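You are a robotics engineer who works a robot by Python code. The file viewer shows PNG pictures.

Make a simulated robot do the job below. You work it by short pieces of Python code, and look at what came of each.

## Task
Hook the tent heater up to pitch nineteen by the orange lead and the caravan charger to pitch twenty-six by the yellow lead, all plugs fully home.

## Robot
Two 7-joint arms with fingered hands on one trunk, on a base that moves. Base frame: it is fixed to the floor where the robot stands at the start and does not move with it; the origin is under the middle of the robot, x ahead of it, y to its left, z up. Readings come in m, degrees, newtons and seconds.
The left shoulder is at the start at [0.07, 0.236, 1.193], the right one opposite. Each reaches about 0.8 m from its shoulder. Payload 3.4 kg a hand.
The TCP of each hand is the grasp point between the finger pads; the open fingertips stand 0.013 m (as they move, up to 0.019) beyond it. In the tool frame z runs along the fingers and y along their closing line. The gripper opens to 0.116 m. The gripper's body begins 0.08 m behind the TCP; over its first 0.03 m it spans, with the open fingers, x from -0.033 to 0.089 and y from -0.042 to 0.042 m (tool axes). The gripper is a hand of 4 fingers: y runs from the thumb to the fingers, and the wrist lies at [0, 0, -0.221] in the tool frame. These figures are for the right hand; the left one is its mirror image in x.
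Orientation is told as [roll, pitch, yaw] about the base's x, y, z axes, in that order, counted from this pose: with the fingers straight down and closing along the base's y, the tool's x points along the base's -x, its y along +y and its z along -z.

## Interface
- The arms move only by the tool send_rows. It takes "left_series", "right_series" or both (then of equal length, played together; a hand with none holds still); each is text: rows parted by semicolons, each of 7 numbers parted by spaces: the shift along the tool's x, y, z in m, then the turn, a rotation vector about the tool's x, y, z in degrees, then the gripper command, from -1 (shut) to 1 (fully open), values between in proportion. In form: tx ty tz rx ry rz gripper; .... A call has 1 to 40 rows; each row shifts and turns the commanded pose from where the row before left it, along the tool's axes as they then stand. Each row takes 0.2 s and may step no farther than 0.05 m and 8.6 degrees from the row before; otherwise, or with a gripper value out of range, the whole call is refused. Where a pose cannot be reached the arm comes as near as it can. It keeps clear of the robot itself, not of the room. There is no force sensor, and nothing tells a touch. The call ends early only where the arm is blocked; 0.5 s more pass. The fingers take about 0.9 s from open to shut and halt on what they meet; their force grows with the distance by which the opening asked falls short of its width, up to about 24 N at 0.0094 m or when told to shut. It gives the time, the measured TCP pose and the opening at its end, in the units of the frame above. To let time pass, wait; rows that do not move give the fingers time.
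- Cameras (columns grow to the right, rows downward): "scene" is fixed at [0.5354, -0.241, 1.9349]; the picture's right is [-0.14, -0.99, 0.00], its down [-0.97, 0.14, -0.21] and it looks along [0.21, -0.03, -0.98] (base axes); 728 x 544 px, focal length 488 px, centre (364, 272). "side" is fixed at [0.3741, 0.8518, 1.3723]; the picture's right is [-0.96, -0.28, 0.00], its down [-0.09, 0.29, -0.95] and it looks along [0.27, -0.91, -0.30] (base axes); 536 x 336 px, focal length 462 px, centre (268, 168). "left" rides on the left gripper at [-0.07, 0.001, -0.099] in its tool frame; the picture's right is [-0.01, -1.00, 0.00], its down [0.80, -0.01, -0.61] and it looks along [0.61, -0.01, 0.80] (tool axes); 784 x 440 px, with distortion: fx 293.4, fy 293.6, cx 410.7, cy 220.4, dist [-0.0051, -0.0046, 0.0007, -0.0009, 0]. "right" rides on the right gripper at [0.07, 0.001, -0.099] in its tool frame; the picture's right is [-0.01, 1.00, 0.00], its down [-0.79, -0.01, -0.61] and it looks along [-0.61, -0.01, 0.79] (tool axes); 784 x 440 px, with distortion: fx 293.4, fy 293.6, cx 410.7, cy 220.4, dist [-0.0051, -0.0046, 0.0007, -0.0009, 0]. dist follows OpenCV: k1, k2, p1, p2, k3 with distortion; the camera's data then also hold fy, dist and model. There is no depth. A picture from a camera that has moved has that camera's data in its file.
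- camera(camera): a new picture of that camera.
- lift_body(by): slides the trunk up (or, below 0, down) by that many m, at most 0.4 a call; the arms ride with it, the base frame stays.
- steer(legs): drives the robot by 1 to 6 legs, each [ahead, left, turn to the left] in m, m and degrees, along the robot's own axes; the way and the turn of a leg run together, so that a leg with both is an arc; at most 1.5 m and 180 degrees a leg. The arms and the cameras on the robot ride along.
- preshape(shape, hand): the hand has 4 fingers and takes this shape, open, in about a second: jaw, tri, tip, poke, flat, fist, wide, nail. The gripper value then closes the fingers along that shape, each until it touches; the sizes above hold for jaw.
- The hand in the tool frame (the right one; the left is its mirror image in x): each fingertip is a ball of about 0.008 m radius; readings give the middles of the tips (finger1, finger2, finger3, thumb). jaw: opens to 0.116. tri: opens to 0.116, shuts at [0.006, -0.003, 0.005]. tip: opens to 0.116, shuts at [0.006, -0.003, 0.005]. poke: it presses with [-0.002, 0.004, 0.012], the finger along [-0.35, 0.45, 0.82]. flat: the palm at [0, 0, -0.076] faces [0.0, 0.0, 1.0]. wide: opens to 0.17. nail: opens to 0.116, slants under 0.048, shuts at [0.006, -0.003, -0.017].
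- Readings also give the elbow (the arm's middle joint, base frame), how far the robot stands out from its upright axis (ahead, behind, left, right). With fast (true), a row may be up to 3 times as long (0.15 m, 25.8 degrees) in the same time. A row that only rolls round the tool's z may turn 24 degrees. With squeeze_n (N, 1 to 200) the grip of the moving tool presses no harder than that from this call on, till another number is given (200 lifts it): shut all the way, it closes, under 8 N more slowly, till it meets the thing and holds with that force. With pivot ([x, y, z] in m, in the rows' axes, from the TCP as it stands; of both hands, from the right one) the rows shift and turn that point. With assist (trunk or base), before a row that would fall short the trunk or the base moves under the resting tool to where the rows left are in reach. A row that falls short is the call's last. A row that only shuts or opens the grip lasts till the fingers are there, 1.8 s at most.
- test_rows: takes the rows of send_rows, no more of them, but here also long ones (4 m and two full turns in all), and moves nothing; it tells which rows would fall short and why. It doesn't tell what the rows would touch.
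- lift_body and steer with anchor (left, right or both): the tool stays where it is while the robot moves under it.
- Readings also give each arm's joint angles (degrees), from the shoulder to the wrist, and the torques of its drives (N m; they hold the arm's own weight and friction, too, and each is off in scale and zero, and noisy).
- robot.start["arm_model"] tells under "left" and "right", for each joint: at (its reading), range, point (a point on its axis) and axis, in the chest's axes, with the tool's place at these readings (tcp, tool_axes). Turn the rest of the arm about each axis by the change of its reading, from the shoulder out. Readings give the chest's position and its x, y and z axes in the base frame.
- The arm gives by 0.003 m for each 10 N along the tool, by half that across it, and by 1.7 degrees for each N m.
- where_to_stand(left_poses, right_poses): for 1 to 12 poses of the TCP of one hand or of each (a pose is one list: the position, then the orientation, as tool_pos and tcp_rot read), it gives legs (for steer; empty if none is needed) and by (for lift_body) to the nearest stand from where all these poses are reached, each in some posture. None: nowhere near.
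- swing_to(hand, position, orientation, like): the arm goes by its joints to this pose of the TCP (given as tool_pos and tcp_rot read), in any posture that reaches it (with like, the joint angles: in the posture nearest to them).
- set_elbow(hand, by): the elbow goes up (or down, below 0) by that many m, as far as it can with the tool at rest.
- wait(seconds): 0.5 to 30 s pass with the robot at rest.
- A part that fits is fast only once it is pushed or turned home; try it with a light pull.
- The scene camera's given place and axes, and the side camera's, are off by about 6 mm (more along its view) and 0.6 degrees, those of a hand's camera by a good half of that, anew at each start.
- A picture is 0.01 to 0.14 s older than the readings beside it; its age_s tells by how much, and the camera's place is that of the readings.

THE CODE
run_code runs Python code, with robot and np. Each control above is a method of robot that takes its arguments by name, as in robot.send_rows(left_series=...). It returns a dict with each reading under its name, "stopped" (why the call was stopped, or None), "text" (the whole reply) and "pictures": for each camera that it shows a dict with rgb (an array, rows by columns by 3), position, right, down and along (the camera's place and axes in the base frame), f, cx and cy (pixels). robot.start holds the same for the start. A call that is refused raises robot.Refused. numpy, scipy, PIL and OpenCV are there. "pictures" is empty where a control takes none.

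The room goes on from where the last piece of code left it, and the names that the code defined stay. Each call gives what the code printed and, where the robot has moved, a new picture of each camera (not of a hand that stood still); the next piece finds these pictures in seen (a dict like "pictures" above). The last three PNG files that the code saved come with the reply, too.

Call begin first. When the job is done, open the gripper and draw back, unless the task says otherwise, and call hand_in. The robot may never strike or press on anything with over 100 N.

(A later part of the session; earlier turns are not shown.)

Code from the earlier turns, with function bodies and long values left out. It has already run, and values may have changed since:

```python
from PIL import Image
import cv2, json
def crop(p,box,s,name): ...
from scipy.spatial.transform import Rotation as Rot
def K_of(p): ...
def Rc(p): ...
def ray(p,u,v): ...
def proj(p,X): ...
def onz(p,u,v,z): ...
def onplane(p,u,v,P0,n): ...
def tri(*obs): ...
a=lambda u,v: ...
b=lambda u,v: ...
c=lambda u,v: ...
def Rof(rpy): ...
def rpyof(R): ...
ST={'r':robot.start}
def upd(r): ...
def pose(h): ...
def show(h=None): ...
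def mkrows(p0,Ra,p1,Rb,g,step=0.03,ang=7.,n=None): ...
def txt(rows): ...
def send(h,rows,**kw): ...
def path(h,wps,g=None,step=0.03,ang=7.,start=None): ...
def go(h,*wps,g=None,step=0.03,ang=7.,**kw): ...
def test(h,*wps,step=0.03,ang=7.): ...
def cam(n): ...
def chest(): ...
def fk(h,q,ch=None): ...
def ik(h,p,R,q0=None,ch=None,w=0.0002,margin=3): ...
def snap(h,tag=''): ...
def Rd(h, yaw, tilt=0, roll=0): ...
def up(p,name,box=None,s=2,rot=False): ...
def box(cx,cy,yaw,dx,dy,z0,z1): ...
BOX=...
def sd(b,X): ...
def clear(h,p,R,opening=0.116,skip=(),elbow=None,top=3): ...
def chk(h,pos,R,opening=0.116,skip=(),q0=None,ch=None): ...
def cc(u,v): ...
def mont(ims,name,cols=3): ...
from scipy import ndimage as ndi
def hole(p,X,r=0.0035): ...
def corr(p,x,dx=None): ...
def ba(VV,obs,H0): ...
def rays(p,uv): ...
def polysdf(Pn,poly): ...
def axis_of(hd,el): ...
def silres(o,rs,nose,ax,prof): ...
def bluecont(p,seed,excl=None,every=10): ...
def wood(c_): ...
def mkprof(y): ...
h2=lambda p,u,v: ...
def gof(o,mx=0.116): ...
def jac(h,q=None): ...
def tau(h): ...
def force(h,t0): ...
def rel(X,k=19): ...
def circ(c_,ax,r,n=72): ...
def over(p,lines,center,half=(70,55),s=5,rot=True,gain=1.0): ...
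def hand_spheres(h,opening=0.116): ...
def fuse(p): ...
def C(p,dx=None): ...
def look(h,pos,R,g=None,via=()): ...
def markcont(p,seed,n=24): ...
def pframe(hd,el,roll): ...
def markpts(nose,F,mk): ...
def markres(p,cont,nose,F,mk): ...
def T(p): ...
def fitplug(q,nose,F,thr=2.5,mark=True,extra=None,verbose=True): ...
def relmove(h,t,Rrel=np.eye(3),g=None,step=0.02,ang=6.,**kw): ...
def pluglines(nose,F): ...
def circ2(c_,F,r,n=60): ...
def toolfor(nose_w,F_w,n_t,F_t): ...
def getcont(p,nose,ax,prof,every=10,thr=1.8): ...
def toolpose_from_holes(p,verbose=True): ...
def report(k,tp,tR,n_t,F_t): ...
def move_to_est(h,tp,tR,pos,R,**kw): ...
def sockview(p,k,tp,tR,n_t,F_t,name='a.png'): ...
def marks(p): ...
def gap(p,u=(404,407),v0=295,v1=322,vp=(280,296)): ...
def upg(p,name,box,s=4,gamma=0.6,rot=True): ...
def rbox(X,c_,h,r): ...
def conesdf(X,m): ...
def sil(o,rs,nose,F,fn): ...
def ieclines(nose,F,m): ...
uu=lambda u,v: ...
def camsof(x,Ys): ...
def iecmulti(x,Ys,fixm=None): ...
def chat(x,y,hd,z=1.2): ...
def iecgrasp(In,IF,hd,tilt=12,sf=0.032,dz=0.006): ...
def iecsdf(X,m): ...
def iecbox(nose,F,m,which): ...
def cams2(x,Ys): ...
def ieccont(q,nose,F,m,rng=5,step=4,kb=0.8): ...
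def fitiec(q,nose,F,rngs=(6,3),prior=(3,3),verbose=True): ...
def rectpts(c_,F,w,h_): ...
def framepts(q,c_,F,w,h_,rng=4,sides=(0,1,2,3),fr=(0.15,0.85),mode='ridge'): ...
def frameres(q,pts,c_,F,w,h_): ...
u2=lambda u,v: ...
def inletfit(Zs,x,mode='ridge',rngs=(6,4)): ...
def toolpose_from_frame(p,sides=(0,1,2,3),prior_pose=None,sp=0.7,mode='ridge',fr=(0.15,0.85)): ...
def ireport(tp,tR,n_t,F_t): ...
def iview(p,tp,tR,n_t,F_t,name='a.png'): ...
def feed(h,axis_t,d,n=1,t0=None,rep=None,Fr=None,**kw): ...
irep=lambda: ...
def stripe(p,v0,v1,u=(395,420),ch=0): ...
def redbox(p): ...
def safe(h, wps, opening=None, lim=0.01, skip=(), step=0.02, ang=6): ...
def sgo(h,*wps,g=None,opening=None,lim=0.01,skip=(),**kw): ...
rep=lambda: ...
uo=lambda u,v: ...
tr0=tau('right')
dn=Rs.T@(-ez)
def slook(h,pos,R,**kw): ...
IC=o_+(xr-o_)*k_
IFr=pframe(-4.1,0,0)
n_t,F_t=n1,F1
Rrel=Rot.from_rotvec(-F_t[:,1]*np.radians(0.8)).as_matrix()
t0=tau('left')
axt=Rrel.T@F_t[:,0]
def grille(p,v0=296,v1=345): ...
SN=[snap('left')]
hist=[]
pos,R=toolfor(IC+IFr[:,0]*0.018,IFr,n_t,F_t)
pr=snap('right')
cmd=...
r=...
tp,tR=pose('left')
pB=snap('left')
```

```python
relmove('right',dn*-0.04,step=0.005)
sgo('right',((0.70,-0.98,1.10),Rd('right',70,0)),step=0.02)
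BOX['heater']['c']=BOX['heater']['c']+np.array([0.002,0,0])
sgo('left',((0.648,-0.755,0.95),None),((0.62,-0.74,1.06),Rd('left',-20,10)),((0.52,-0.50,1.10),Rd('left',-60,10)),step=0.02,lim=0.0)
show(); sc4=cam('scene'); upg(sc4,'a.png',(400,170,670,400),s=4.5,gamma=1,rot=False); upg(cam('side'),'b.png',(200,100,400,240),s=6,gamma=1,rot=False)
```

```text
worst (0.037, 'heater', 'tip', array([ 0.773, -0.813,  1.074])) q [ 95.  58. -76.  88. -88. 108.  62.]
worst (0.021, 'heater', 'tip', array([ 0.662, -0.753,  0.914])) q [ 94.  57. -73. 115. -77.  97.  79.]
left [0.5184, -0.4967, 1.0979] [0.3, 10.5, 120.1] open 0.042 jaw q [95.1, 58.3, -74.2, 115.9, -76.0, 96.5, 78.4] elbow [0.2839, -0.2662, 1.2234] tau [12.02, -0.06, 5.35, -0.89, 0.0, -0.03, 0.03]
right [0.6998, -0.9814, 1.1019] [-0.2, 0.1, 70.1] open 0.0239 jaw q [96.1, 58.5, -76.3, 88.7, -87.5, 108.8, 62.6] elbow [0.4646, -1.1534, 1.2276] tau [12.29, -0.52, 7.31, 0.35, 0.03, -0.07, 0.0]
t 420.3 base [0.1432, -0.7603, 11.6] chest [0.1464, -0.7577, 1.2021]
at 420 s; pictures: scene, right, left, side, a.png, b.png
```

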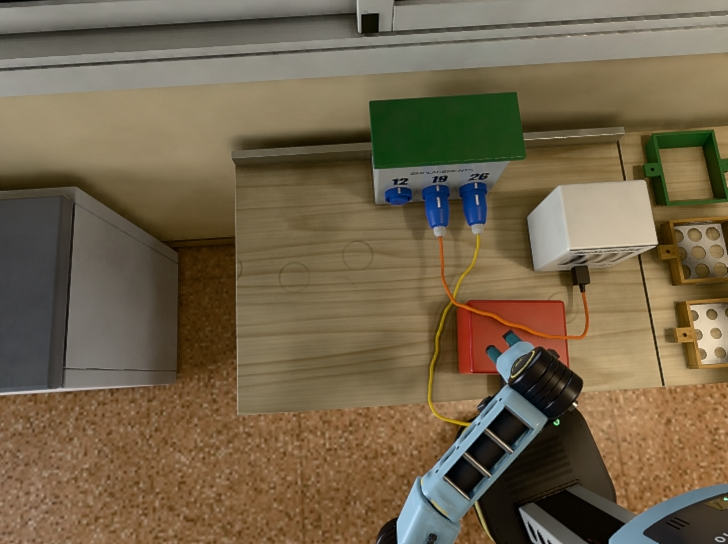

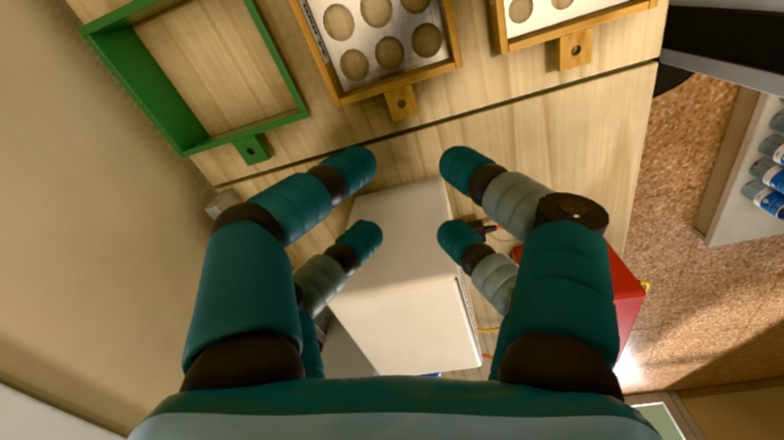

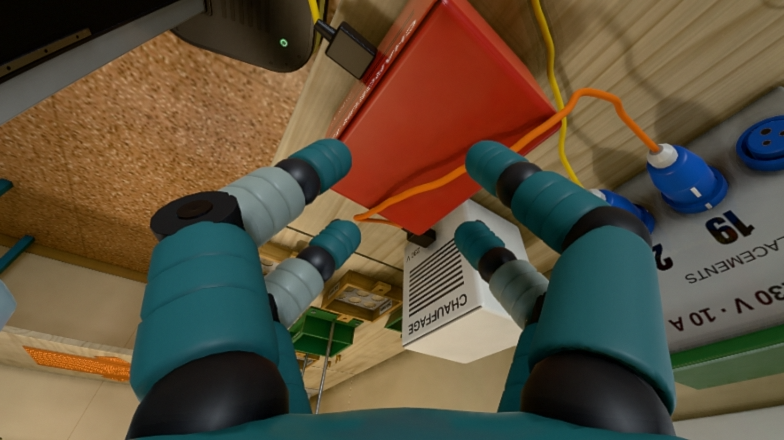

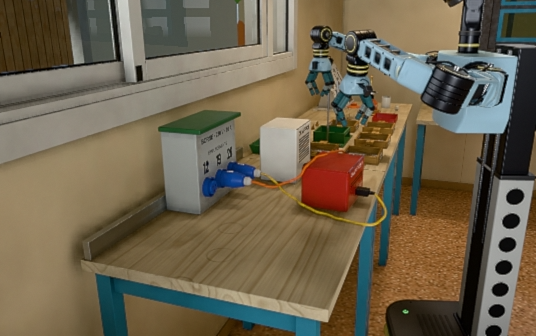

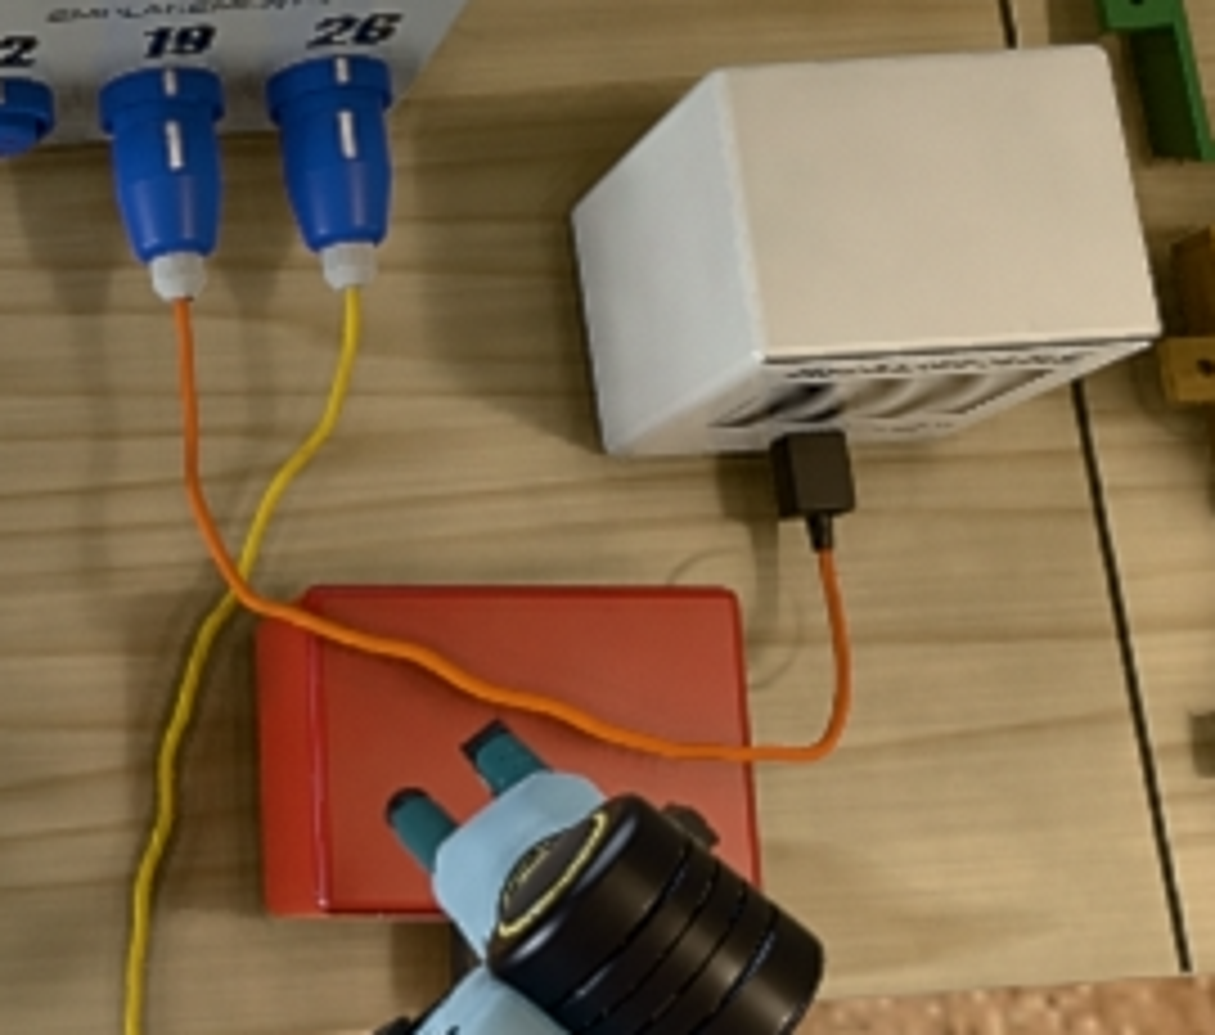

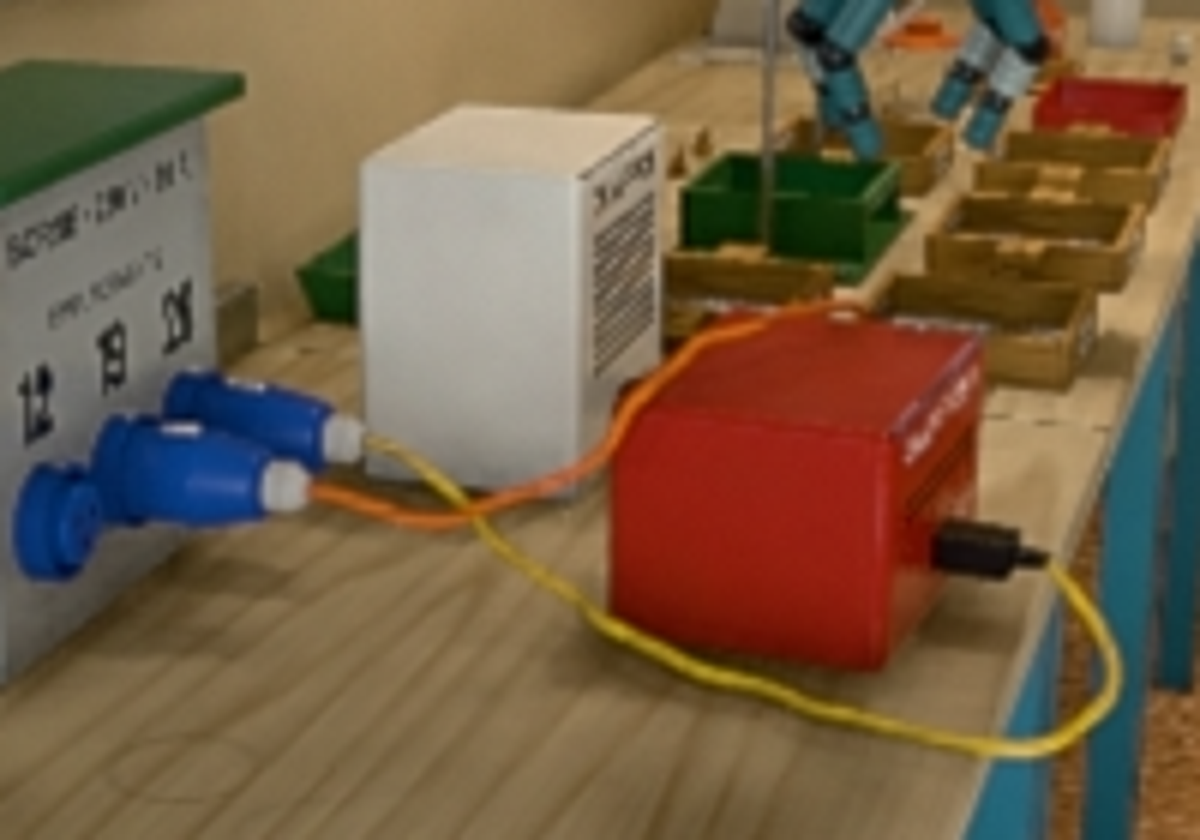

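```python
pC=slook('left',(0.55,-0.66,1.03),Rd('left',-95,0),g=gof(0.07))
def heater_pose(p,guess):
    # fit the outline of the heater in the scene picture (top face and left side) by its top corners given by hand
    return [onz(p,u,v,1.018) for u,v in guess]
a0=np.array([onz(*a(u,v),1.018) for u,v in [(845,526),(1108,512),(1079,318),(818,334)]]); a1=np.array([onz(sc4,400+u/4.5,170+v/4.5,1.018) for u,v in [(765,360),(1159,334),(1104,44),(718,70)]])
print(a0.mean(0),a1.mean(0),a1.mean(0)-a0.mean(0)); print([np.degrees(np.arctan2(*(A[0]+A[3]-A[1]-A[2])[[1,0]]))-90 for A in (a0,a1)])
def orange_pts(p):
    im=p['rgb'].astype(int); m=(im[...,0]>im[...,1]*1.45)&(im[...,1]>im[...,2]*1.9+8)&(im[...,1]>0.3*im[...,0])&(im[...,0]>70); return m
m1=orange_pts(pC); Image.fromarray((m1*255).astype(np.uint8)).save('b.png'); up(pC,'a.png',s=1.6)
```

```text
worst (0.065, 'charger', 'tip', array([ 0.55, -0.66,  1.03])) q [ 93.  20. -85. 100. -86.  96.  63.]
[ 0.7836 -0.6272  1.018 ] [ 0.777  -0.7612  1.018 ] [-0.0065 -0.134  -0.    ]
[np.float64(-4.622024293314411), np.float64(-4.068932186945162)]
at 426 s; pictures: scene, left, side, b.png, a.png
```

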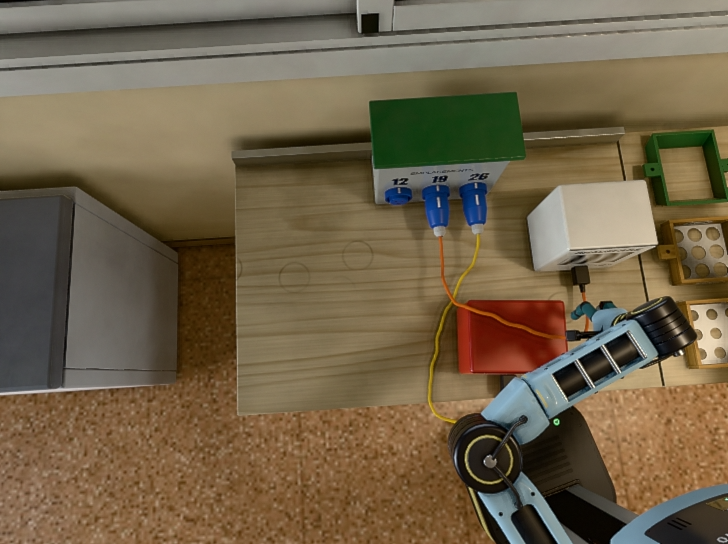

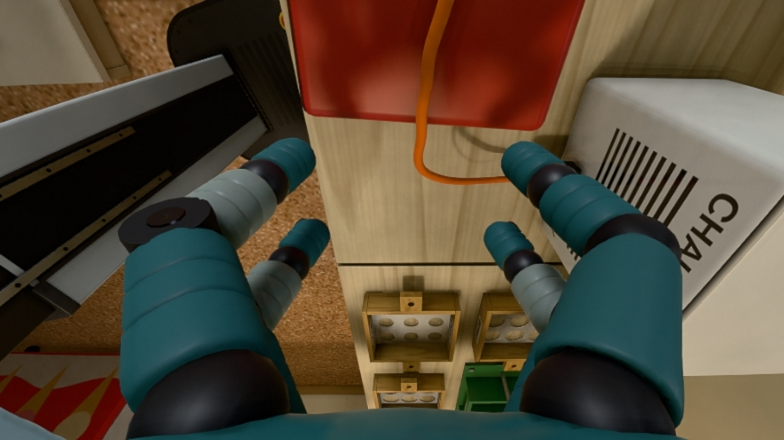

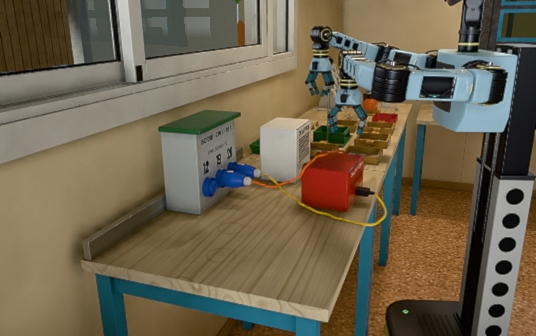

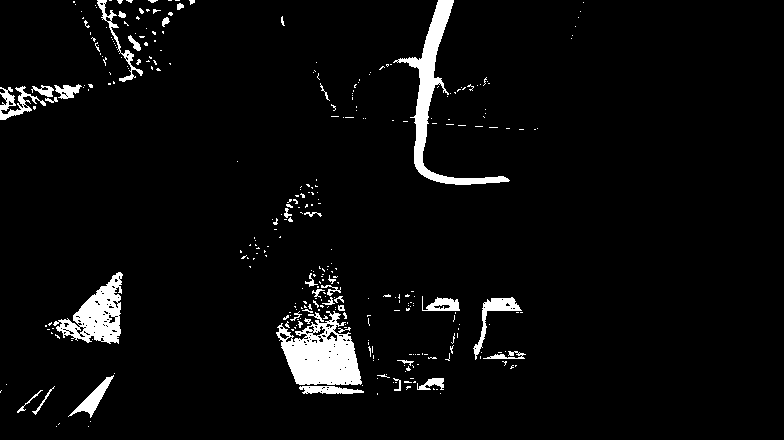

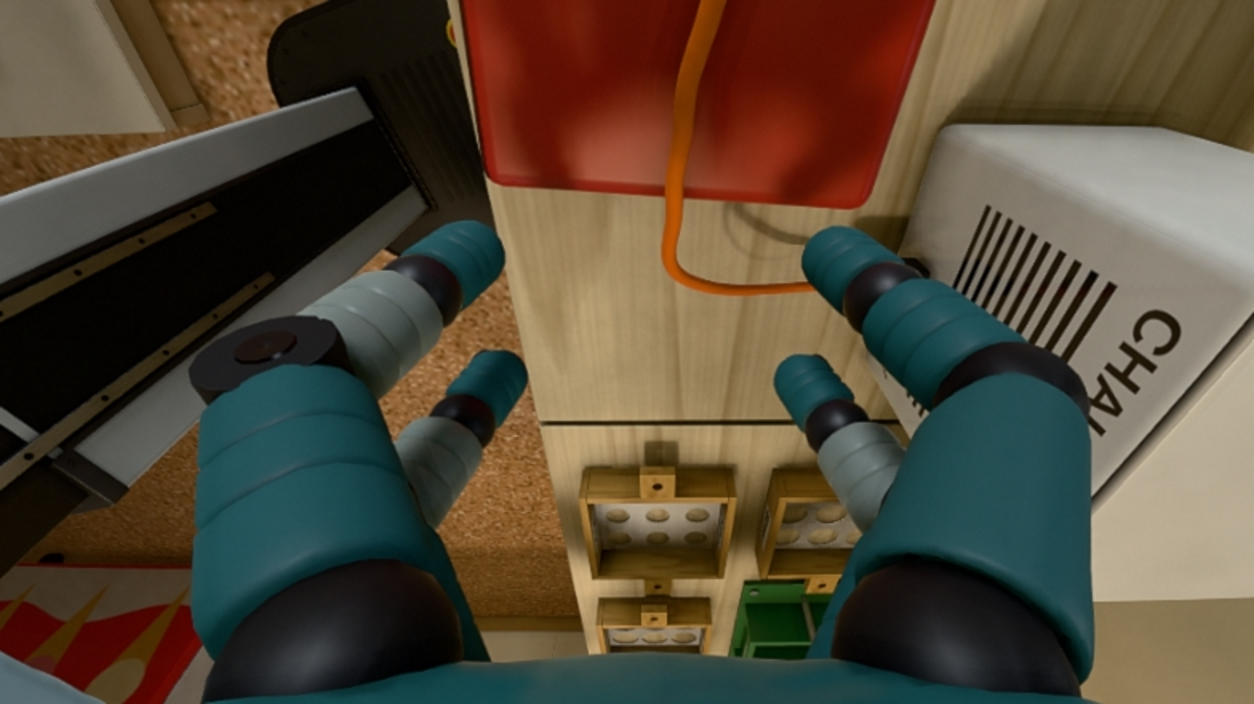

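```python
print({k:v for k,v in BOX.items()})
show('left');show('right')
sc5=cam('scene'); sd5=cam('side')
from PIL import Image
Image.fromarray(sc5['rgb']).resize((1456,1088),Image.LANCZOS).save('sc5.png')
Image.fromarray(sd5['rgb']).resize((1072,672),Image.LANCZOS).save('sd5.png')
```

```text
{'heater': {'c': array([ 0.7818, -0.7546,  0.92  ]), 'R': array([[ 0.9972,  0.075 ,  0.    ],
       [-0.075 ,  0.9972, -0.    ],
       [-0.    ,  0.    ,  1.    ]]), 'h': array([0.069, 0.089, 0.101])}, 'charger': {'c': array([ 0.5731, -0.5549,  0.885 ]), 'R': array([[ 0.9897,  0.1435,  0.    ],
       [-0.1435,  0.9897, -0.    ],
       [-0.    ,  0.    ,  1.    ]]), 'h': array([0.075, 0.1  , 0.066])}, 'pillar': {'c': array([ 0.981 , -0.4563,  0.945 ]), 'R': array([[ 0.9975,  0.0703,  0.    ],
       [-0.0703,  0.9975, -0.    ],
       [-0.    ,  0.    ,  1.    ]]), 'h': array([0.055, 0.134, 0.125])}, 'roof': {'c': array([ 0.981 , -0.4563,  1.074 ]), 'R': array([[ 0.9975,  0.0703,  0.    ],
       [-0.0703,  0.9975, -0.    ],
       [-0.    ,  0.    ,  1.    ]]), 'h': array([0.073, 0.144, 0.008])}, 'socks': {'c': array([ 0.9186, -0.4519,  0.894 ]), 'R': array([[ 0.9975,  0.0703,  0.    ],
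       [-0.0703,  0.9975, -0.    ],
       [-0.    ,  0.    ,  1.    ]]), 'h': array([0.0085, 0.116 , 0.031 ])}, 'table': {'c': array([ 0.752, -0.45 ,  0.8  ]), 'R': array([[ 0.9971,  0.0767,  0.    ],
       [-0.0767,  0.9971, -0.    ],
       [-0.    ,  0.    ,  1.    ]]), 'h': array([0.295, 1.5  , 0.02 ])}, 'wall': {'c': array([ 1.2 , -0.5 ,  1.25]), 'R': array([[ 0.9971,  0.0767,  0.    ],
       [-0.0767,  0.9971, -0.    ],
       [-0.    ,  0.    ,  1.    ]]), 'h': array([0.1 , 2.  , 1.25])}, 'yplug': {'c': array([ 0.8633, -0.5331,  0.894 ]), 'R': array([[ 0.9975,  0.0703,  0.    ],
       [-0.0703,  0.9975, -0.    ],
       [-0.    ,  0.    ,  1.    ]]), 'h': array([0.055, 0.026, 0.026])}, 'oplug': {'c': array([ 0.8693, -0.4484,  0.894 ]), 'R': array([[ 0.9975,  0.0703,  0.    ],
       [-0.0703,  0.9975, -0.    ],
       [-0.    ,  0.    ,  1.    ]]), 'h': array([0.055, 0.026, 0.026])}, 'rod1': {'c': array([ 0.7054, -1.2251,  1.0595]), 'R': array([[1., 0., 0.],
       [0., 1., 0.],
       [0., 0., 1.]]), 'h': array([0.01  , 0.01  , 0.2405])}, 'rod2': {'c': array([ 0.7034, -1.4278,  1.0595]), 'R': array([[1., 0., 0.],
       [0., 1., 0.],
       [0., 0., 1.]]), 'h': array([0.01  , 0.01  , 0.2405])}, 'trays': {'c': array([ 0.72 , -1.25 ,  0.847]), 'R': array([[ 0.9971,  0.0767,  0.    ],
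       [-0.0767,  0.9971, -0.    ],
       [-0.    ,  0.    ,  1.    ]]), 'h': array([0.25 , 0.33 , 0.028])}}
left [0.549, -0.6584, 1.0316] [0.0, -0.3, 85.0] open 0.0696 jaw q [92.6, 20.9, -84.3, 101.2, -86.7, 96.1, 63.7] elbow [0.4104, -0.3898, 1.2171] tau [14.42, 0.01, 5.76, -0.43, -0.02, 0.05, 0.01]
t 425.6 base [0.1432, -0.7603, 11.6] chest [0.1471, -0.7586, 1.2043]
right [0.7, -0.9819, 1.1012] [-0.2, 0.1, 70.1] open 0.0239 jaw q [95.7, 58.7, -76.4, 89.1, -87.6, 108.3, 62.7] elbow [0.4668, -1.1538, 1.2285] tau [12.34, -0.58, 6.8, 0.12, 0.04, -0.01, -0.03]
t 425.6 base [0.1432, -0.7603, 11.6] chest [0.1471, -0.7586, 1.2043]
at 426 s; pictures: sc5.png, sd5.png
```

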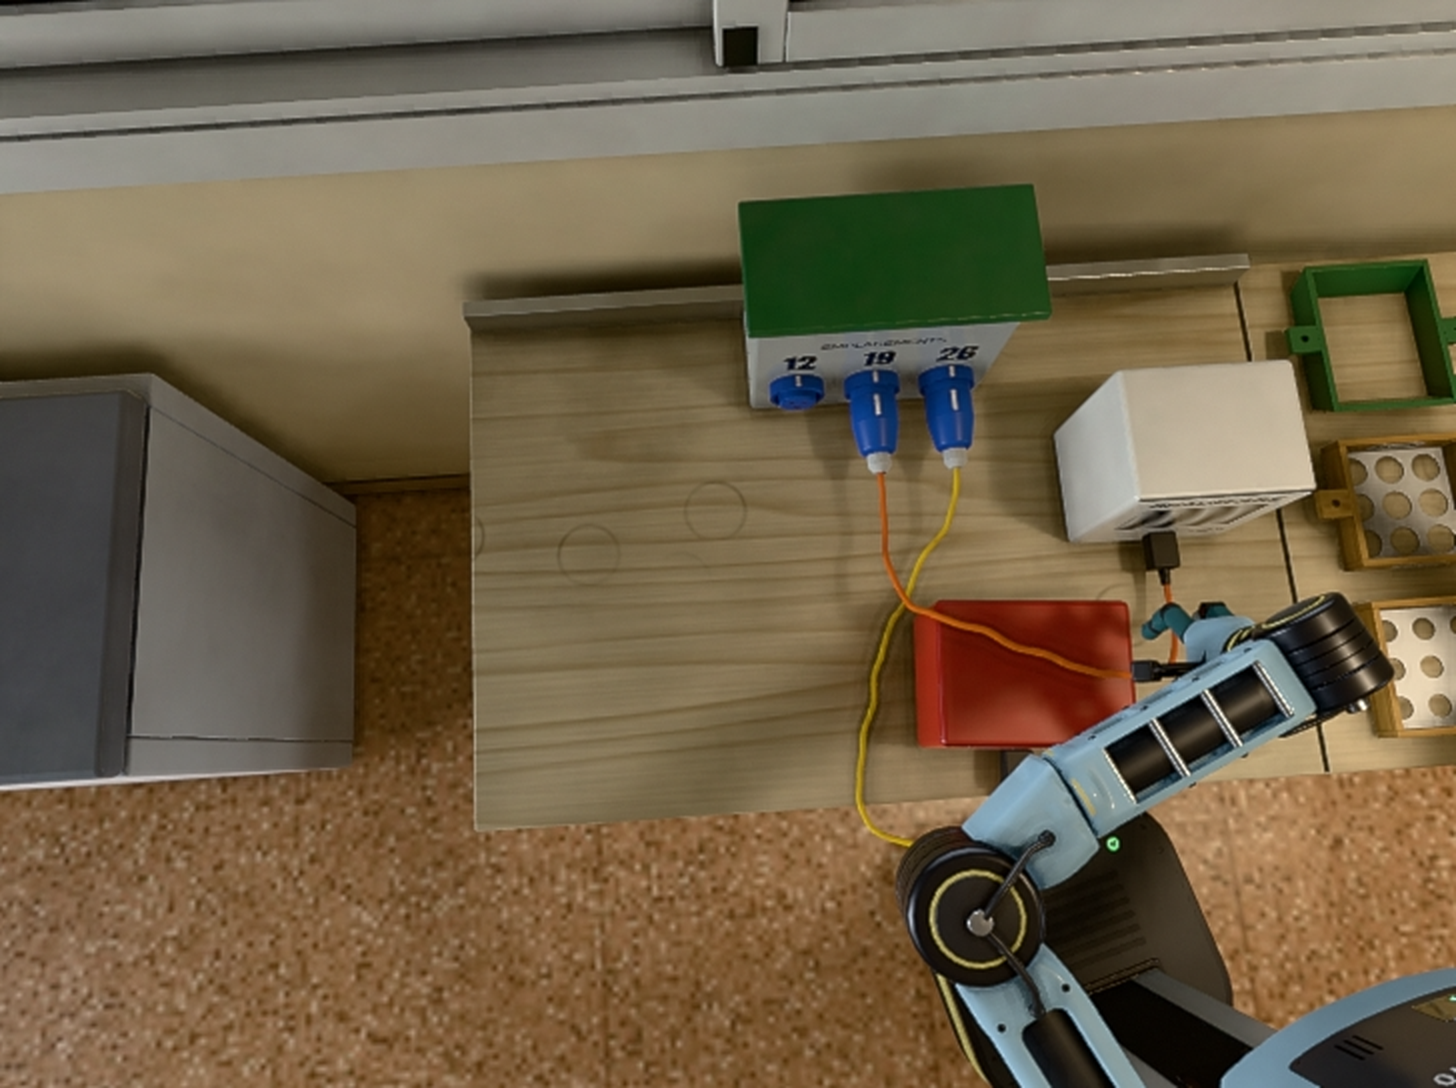

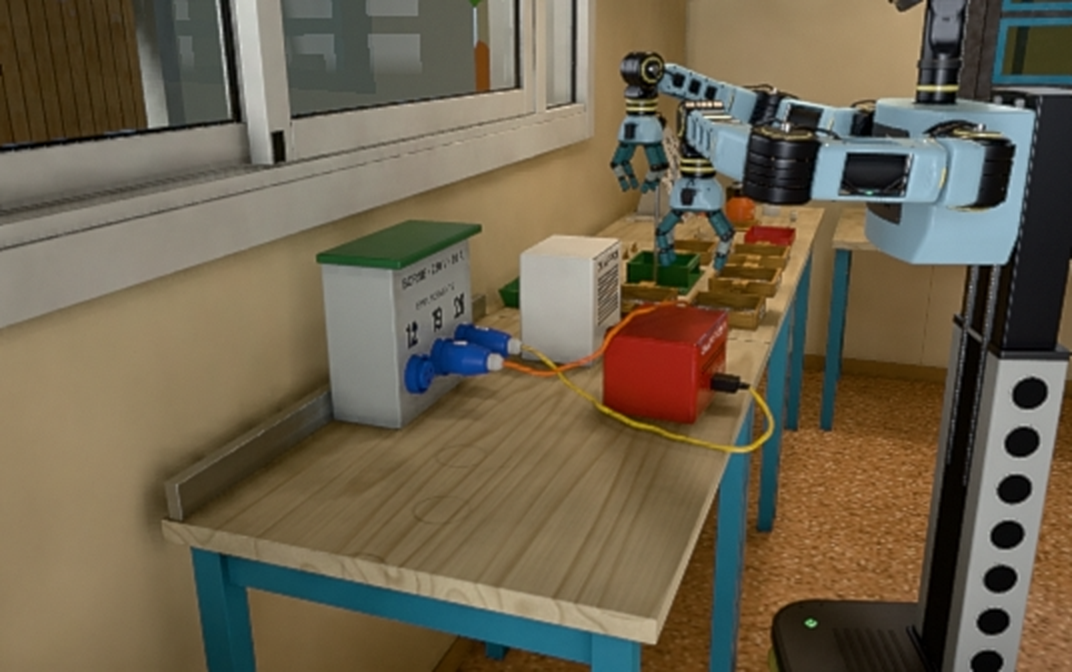

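```python
pD=snap('left')
upg(pD,'pD.png',(200,40,680,380),s=2.5,gamma=0.8,rot=False)
print([k for k in ST['r'].keys()])
print({k:v for k,v in ST['r'].items() if 'left' in k and 'tip' in k})
```

```text
['stopped', 'text', 'time', 'left_tool_pos', 'left_tcp_rot', 'left_opening', 'left_shape', 'left_fingertips', 'left_joint angles', 'left_joint torques', 'left_elbow', 'right_tool_pos', 'right_tcp_rot', 'right_opening', 'right_shape', 'right_fingertips', 'right_joint angles', 'right_joint torques', 'right_elbow', 'trunk travel left (down, up)', 'robot x, y, heading', 'stands out', 'chest position', 'chest axes', 'pictures', 'arm_model', "left joints allow a turn about the tool's z of", "right joints allow a turn about the tool's z of"]
{'left_fingertips': [[-0.0191, 0.0427, 0.005], [0.0189, 0.0432, 0.0048], [0.0186, -0.043, 0.0054], [-0.0191, -0.0436, 0.0052]]}
at 426 s; pictures: pD.png
```

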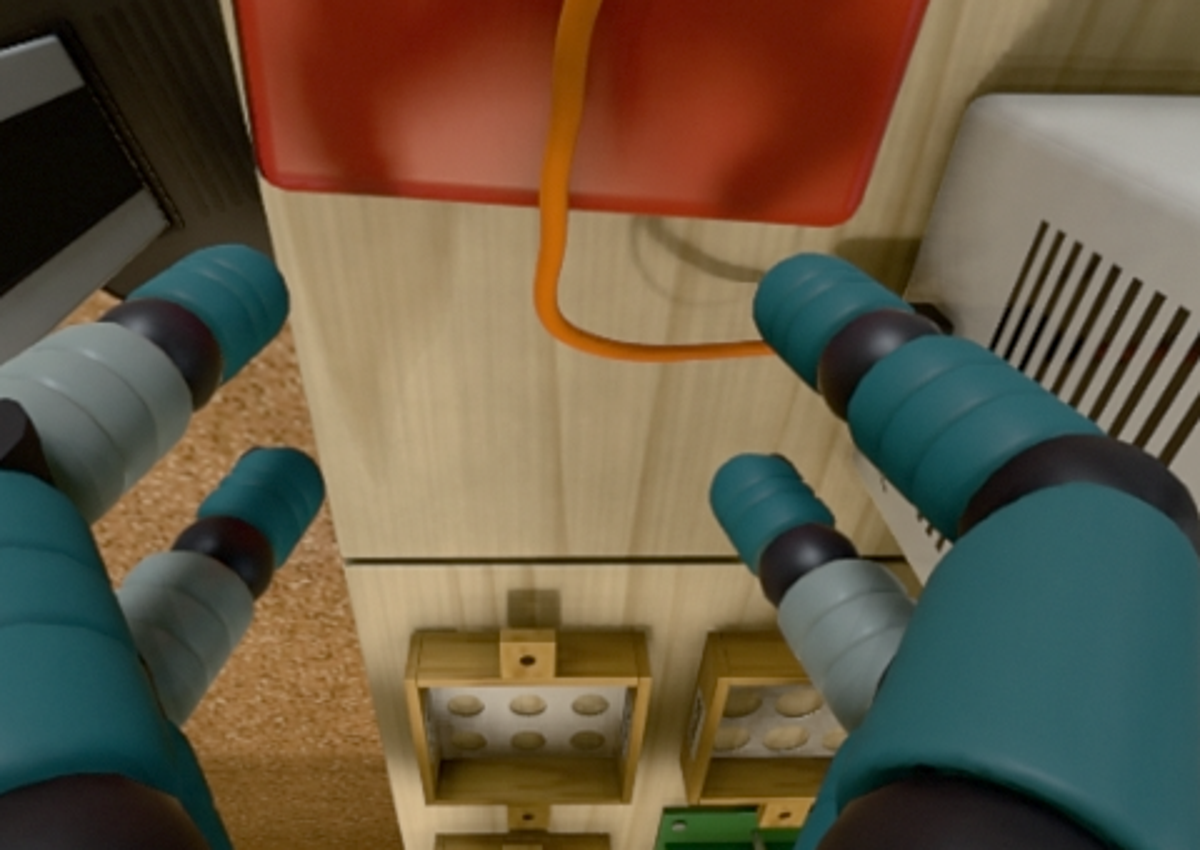

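```python
pE=slook('left',[0.51,-0.66,1.03],Rd('left',-95,0))
def orange_mask(p):
    hsv=cv2.cvtColor(p['rgb'],cv2.COLOR_RGB2HSV)
    return (hsv[...,0]>=9)&(hsv[...,0]<=20)&(hsv[...,1]>200)&(hsv[...,2]>90)
mD,mE=orange_mask(pD),orange_mask(pE)
cD,cE=C(pD),C(pE)
# centre per row
for v in range(45,180,10):
    u=np.where(mD[v,380:470])[0]
    if len(u)==0: continue
    u0=380+u.mean(); o,r=ray(cD,u0,v)
    best=[]
    for z in np.arange(0.86,0.99,0.001):
        X=o+r*(z-o[2])/r[2]; uu,vv=proj(cE,X)
        if 0<=vv<439 and 0<=uu<783 and mE[int(round(vv)),int(round(uu))]: best.append(X)
    print(v,round(u0,1),len(u),np.mean(best,0).round(4) if best else None,len(best))
upg(pE,'pE.png',(200,40,680,380),s=2.5,gamma=0.8,rot=False)
```

```text
worst (0.065, 'charger', 'tip', array([ 0.52, -0.66,  1.03])) q [ 92.  24. -84. 110. -86.  96.  70.]
45 431.0 15 [ 0.5632 -0.6089  0.9695] 32
55 428.5 14 [ 0.5619 -0.6131  0.968 ] 29
65 427.0 15 [ 0.5611 -0.6175  0.9675] 28
75 426.0 15 [ 0.5605 -0.622   0.967 ] 29
85 426.0 15 [ 0.5604 -0.6274  0.9635] 30
95 424.5 14 [ 0.5595 -0.6327  0.9615] 32
105 423.0 13 [ 0.5585 -0.6386  0.959 ] 33
115 421.0 13 [ 0.5572 -0.6446  0.957 ] 33
125 426.2 13 [ 0.5605 -0.6563  0.9405] 38
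135 420.5 10 [ 0.5564 -0.6578  0.953 ] 31
145 419.5 10 [ 0.5555 -0.6658  0.949 ] 33
155 418.0 9 [ 0.5541 -0.676   0.9415] 34
165 419.0 9 [ 0.5544 -0.6877  0.933 ] 31
175 432.5 18 [ 0.5656 -0.7141  0.9005] 52
at 427 s; pictures: scene, left, side, pE.png
```

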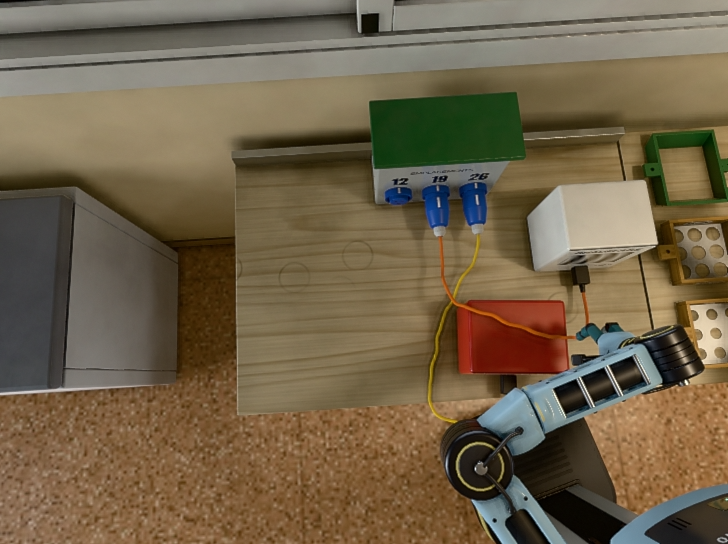

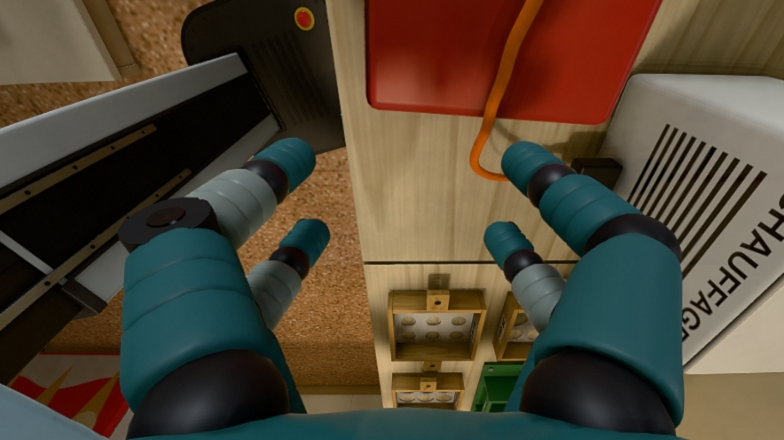

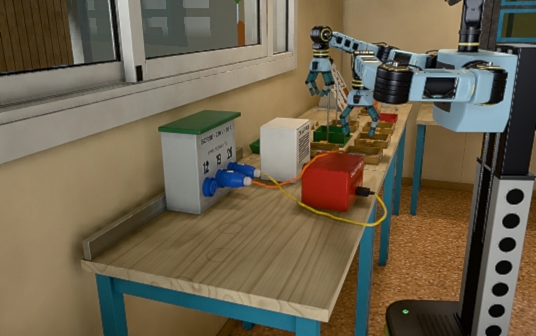

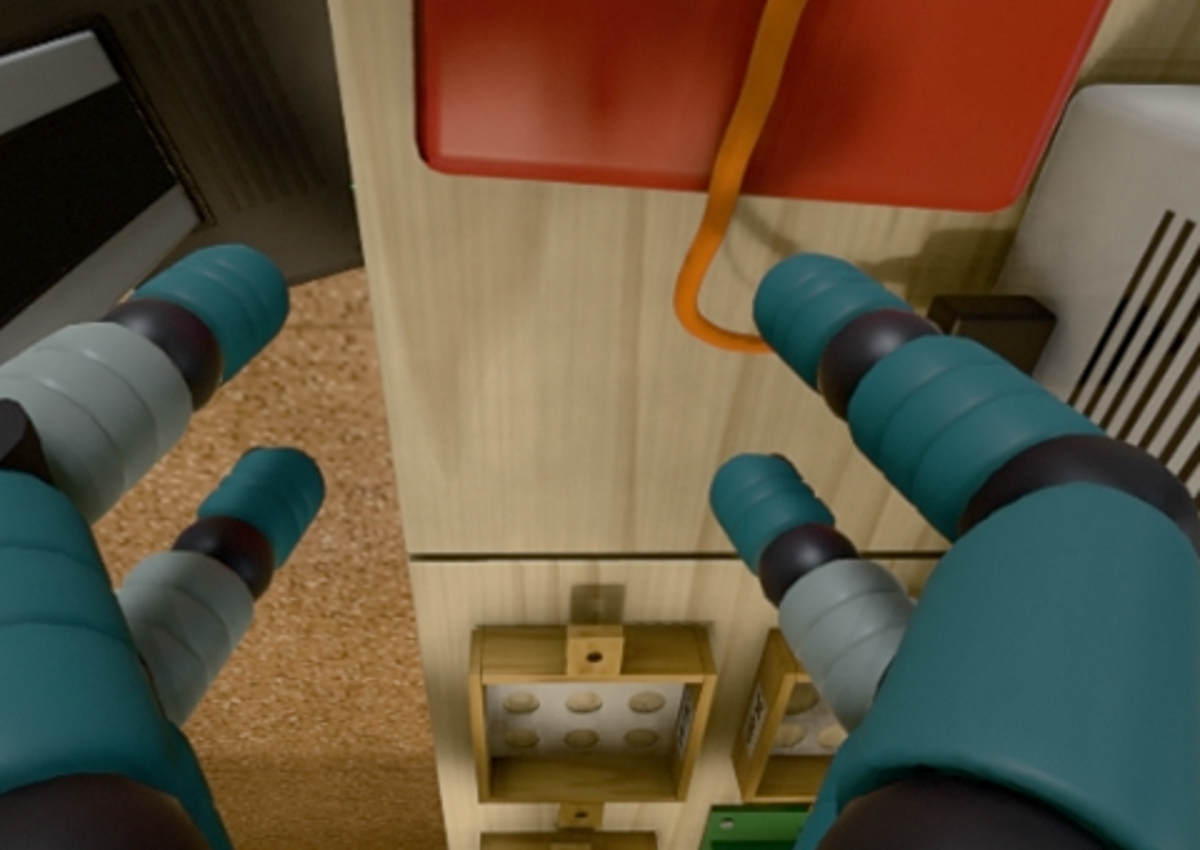

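```python
for c_,pts in ((cD,[(320,116.5),(530,130)]),(cE,[(385,110),(590,124.5)])):
    print([onz(c_,u,v,0.946).round(4) for u,v in pts])
RL=Rd('left',-98,0)
chk('left',[0.555,-0.694,0.92],RL,0.045)
chk('left',[0.68,-0.51,0.97],RL,0.0)
chk('left',[0.60,-0.37,0.87],RL,0.0)
sgo('left',([0.555,-0.694,0.99],RL),g=gof(0.045),step=0.015)
upd(robot.wait(seconds=0.5)); pF=snap('left'); show('left')
upg(pF,'pF.png',(200,40,680,380),s=2.5,gamma=0.8,rot=False)
```

```text
[array([ 0.496 , -0.6446,  0.946 ]), array([ 0.6253, -0.6619,  0.946 ])]
[array([ 0.4969, -0.6461,  0.946 ]), array([ 0.6225, -0.6633,  0.946 ])]
[ 0.555 -0.694  0.92 ] [ 83.  14. -94.  94. -97.  85.  61.] 0.0 0.0 el [ 0.42 -0.42  1.17] [(0.009, 'charger', 'fing'), (0.086, 'table', 'tip'), (0.107, 'heater', 'fing')]
[ 0.68 -0.51  0.97] [ 88.  23. -89.  66. -92.  89.  23.] 0.0 0.0 el [ 0.4  -0.38  1.2 ] [(0.012, 'charger', 'tip'), (0.112, 'heater', 'fing'), (0.116, 'yplug', 'fing')]
[ 0.6  -0.37  0.87] [ 79.  50. -94.  82. -96.  77.  14.] 0.0 0.0 el [ 0.32 -0.29  1.16] [(0.036, 'table', 'tip'), (0.047, 'charger', 'block'), (0.167, 'oplug', 'fing')]
worst (0.031, 'charger', 'tip', array([ 0.555, -0.694,  0.99 ])) q [ 89.  14. -88.  95. -91.  92.  62.]
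left [0.5549, -0.6933, 0.9886] [0.2, 0.0, 82.1] open 0.0446 jaw q [89.0, 14.4, -87.7, 96.2, -90.6, 92.1, 62.1] elbow [0.4214, -0.4181, 1.1999] tau [15.05, 0.22, 5.66, 0.23, -0.04, 0.04, 0.04]
t 429.4 base [0.1432, -0.7602, 11.6] chest [0.1472, -0.7588, 1.2042]
at 429 s; pictures: scene, left, side, pF.png
```

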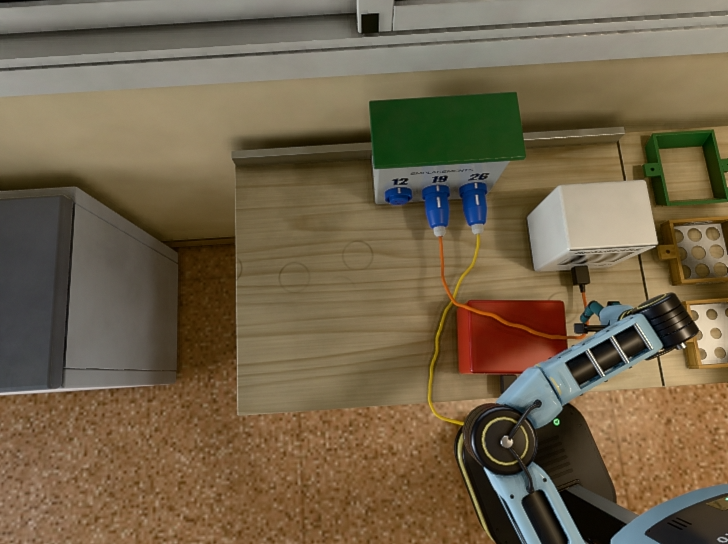

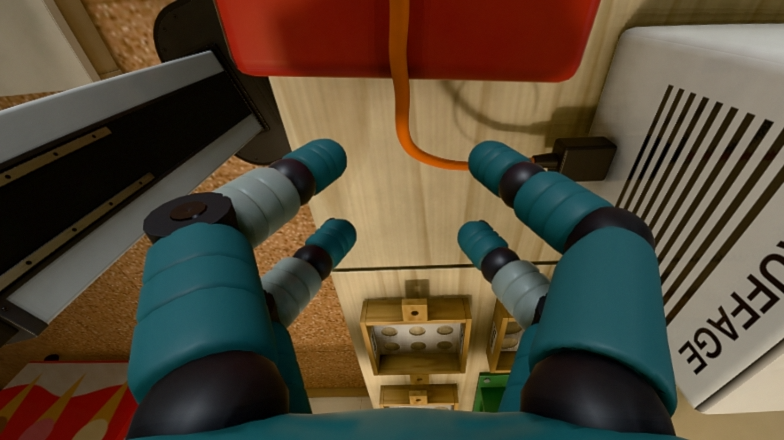

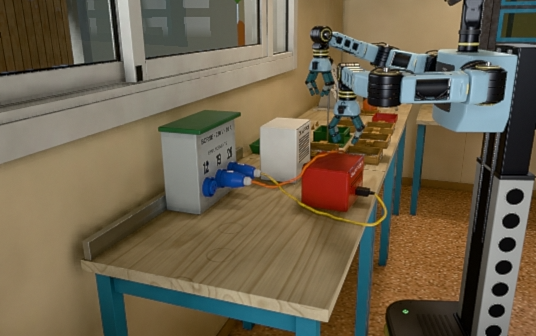

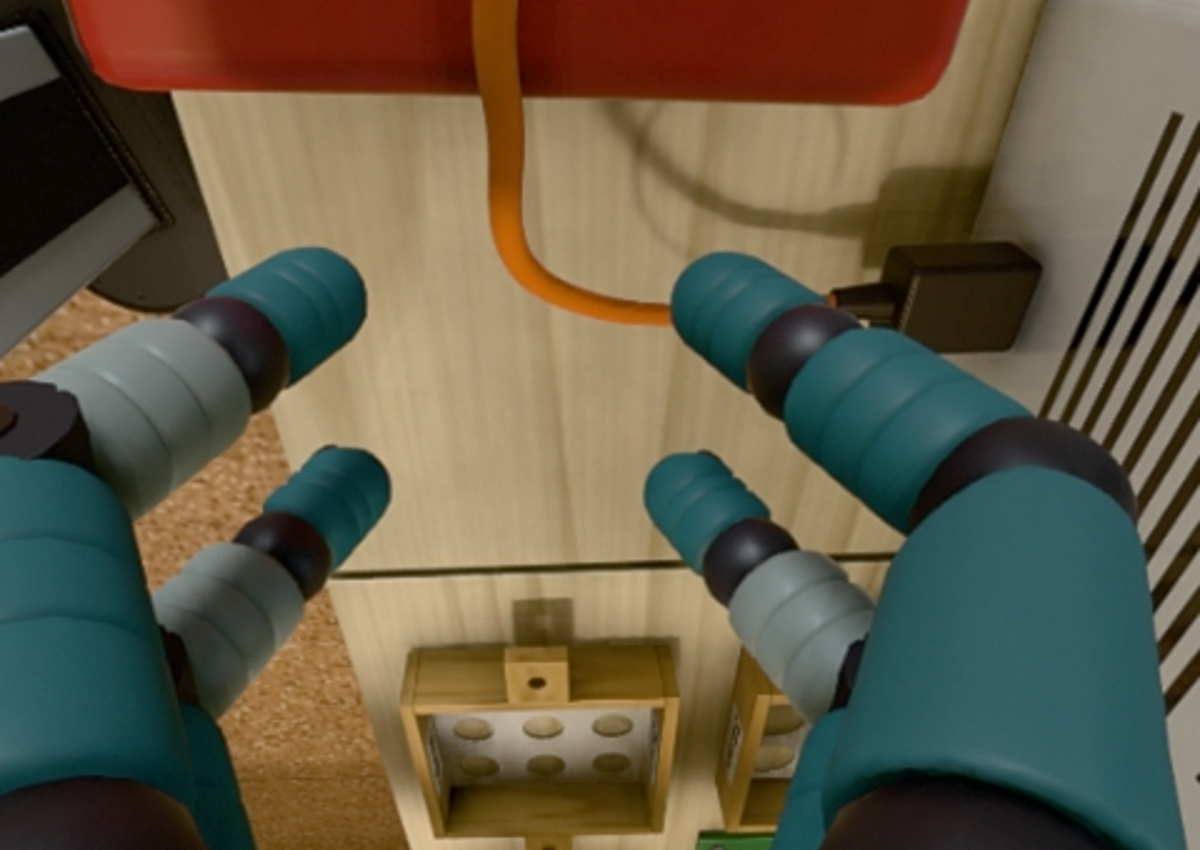

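```python
sgo('left',([0.553,-0.694,0.945],RL),([0.553,-0.694,0.921],RL),step=0.008,lim=0.005)
upd(robot.wait(seconds=0.5)); pG=snap('left'); show('left')
upg(pG,'pG.png',(200,0,680,340),s=2.5,gamma=0.8,rot=False)
```

```text
worst (0.009, 'charger', 'fing', array([ 0.553, -0.694,  0.933])) q [ 83.  14. -93.  95. -97.  86.  62.]
left [0.5532, -0.6954, 0.9219] [-0.1, 0.5, 81.9] open 0.0446 jaw q [82.9, 14.4, -93.1, 95.8, -97.3, 85.3, 62.1] elbow [0.4177, -0.4176, 1.1694] tau [14.91, -0.17, 5.75, 0.52, -0.03, 0.04, 0.02]
t 432.3 base [0.1432, -0.7602, 11.6] chest [0.1471, -0.7588, 1.2043]
at 432 s; pictures: scene, left, side, pG.png
```

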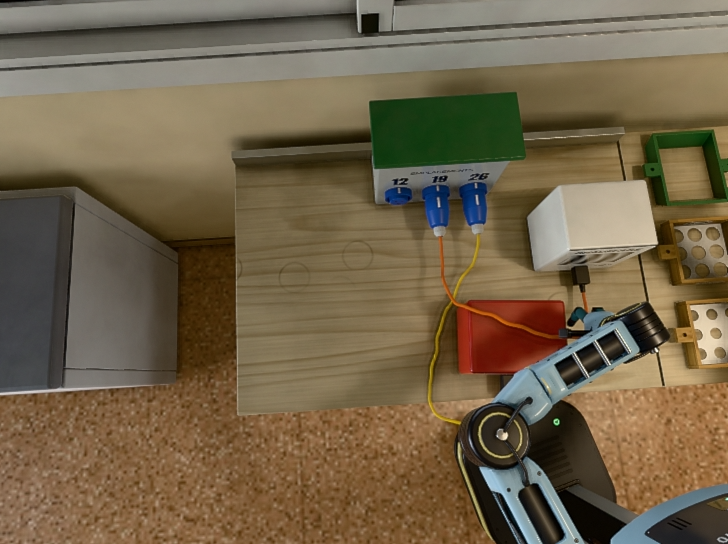

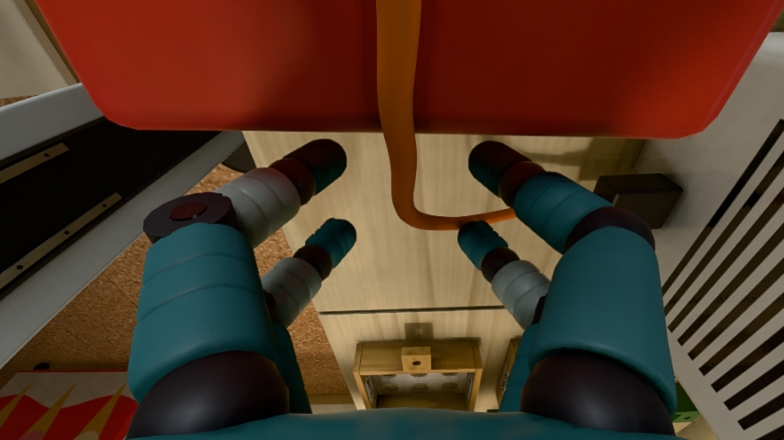

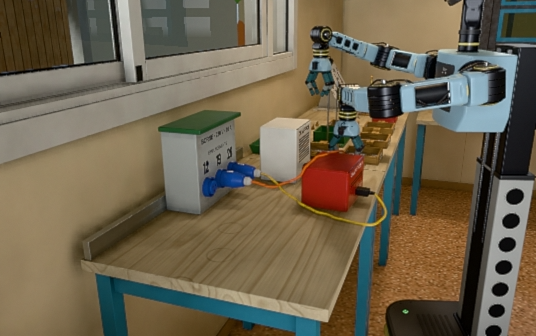

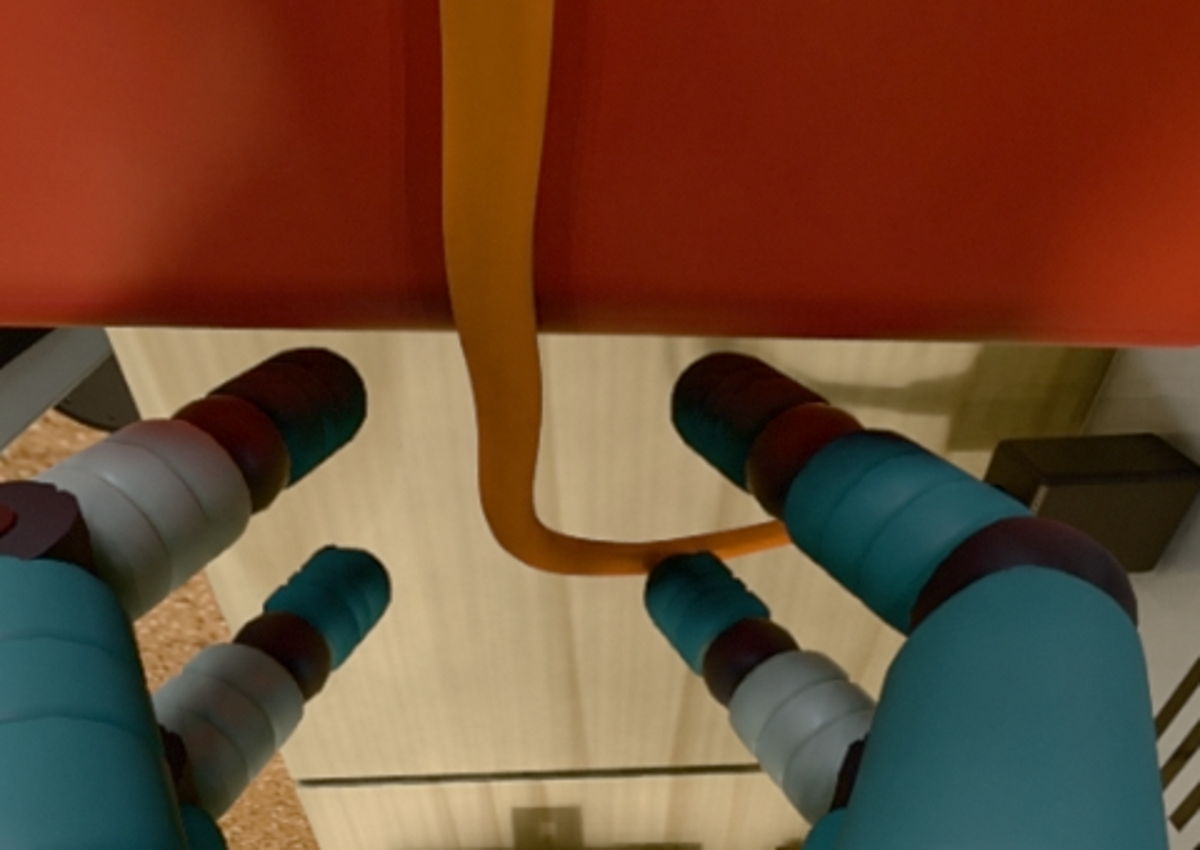

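```python
rows=[[0,0,0,0,0,0,gof(o)] for o in (0.035,0.025,0.015,0.008,0.001)]
send('left',rows,squeeze_n=4)
upd(robot.wait(seconds=0.5)); pH=snap('left'); show('left'); print(ST['r']['left_fingertips'])
upg(pH,'pH.png',(200,0,680,340),s=2.5,gamma=0.7,rot=False)
```

```text
left [0.5532, -0.6955, 0.9219] [-0.1, 0.5, 81.9] open 0.0 jaw q [82.9, 14.4, -93.1, 95.8, -97.3, 85.3, 62.1] elbow [0.4177, -0.4176, 1.1694] tau [14.62, -0.24, 5.61, 0.49, -0.03, 0.05, -0.01]
t 436.8 base [0.1432, -0.7603, 11.6] chest [0.1471, -0.7588, 1.2043]
[[-0.0187, 0.0065, 0.0057], [0.0182, 0.0051, 0.0056], [0.0188, -0.0051, 0.0066], [-0.019, -0.0043, 0.0048]]
at 437 s; pictures: scene, left, side, pH.png
```

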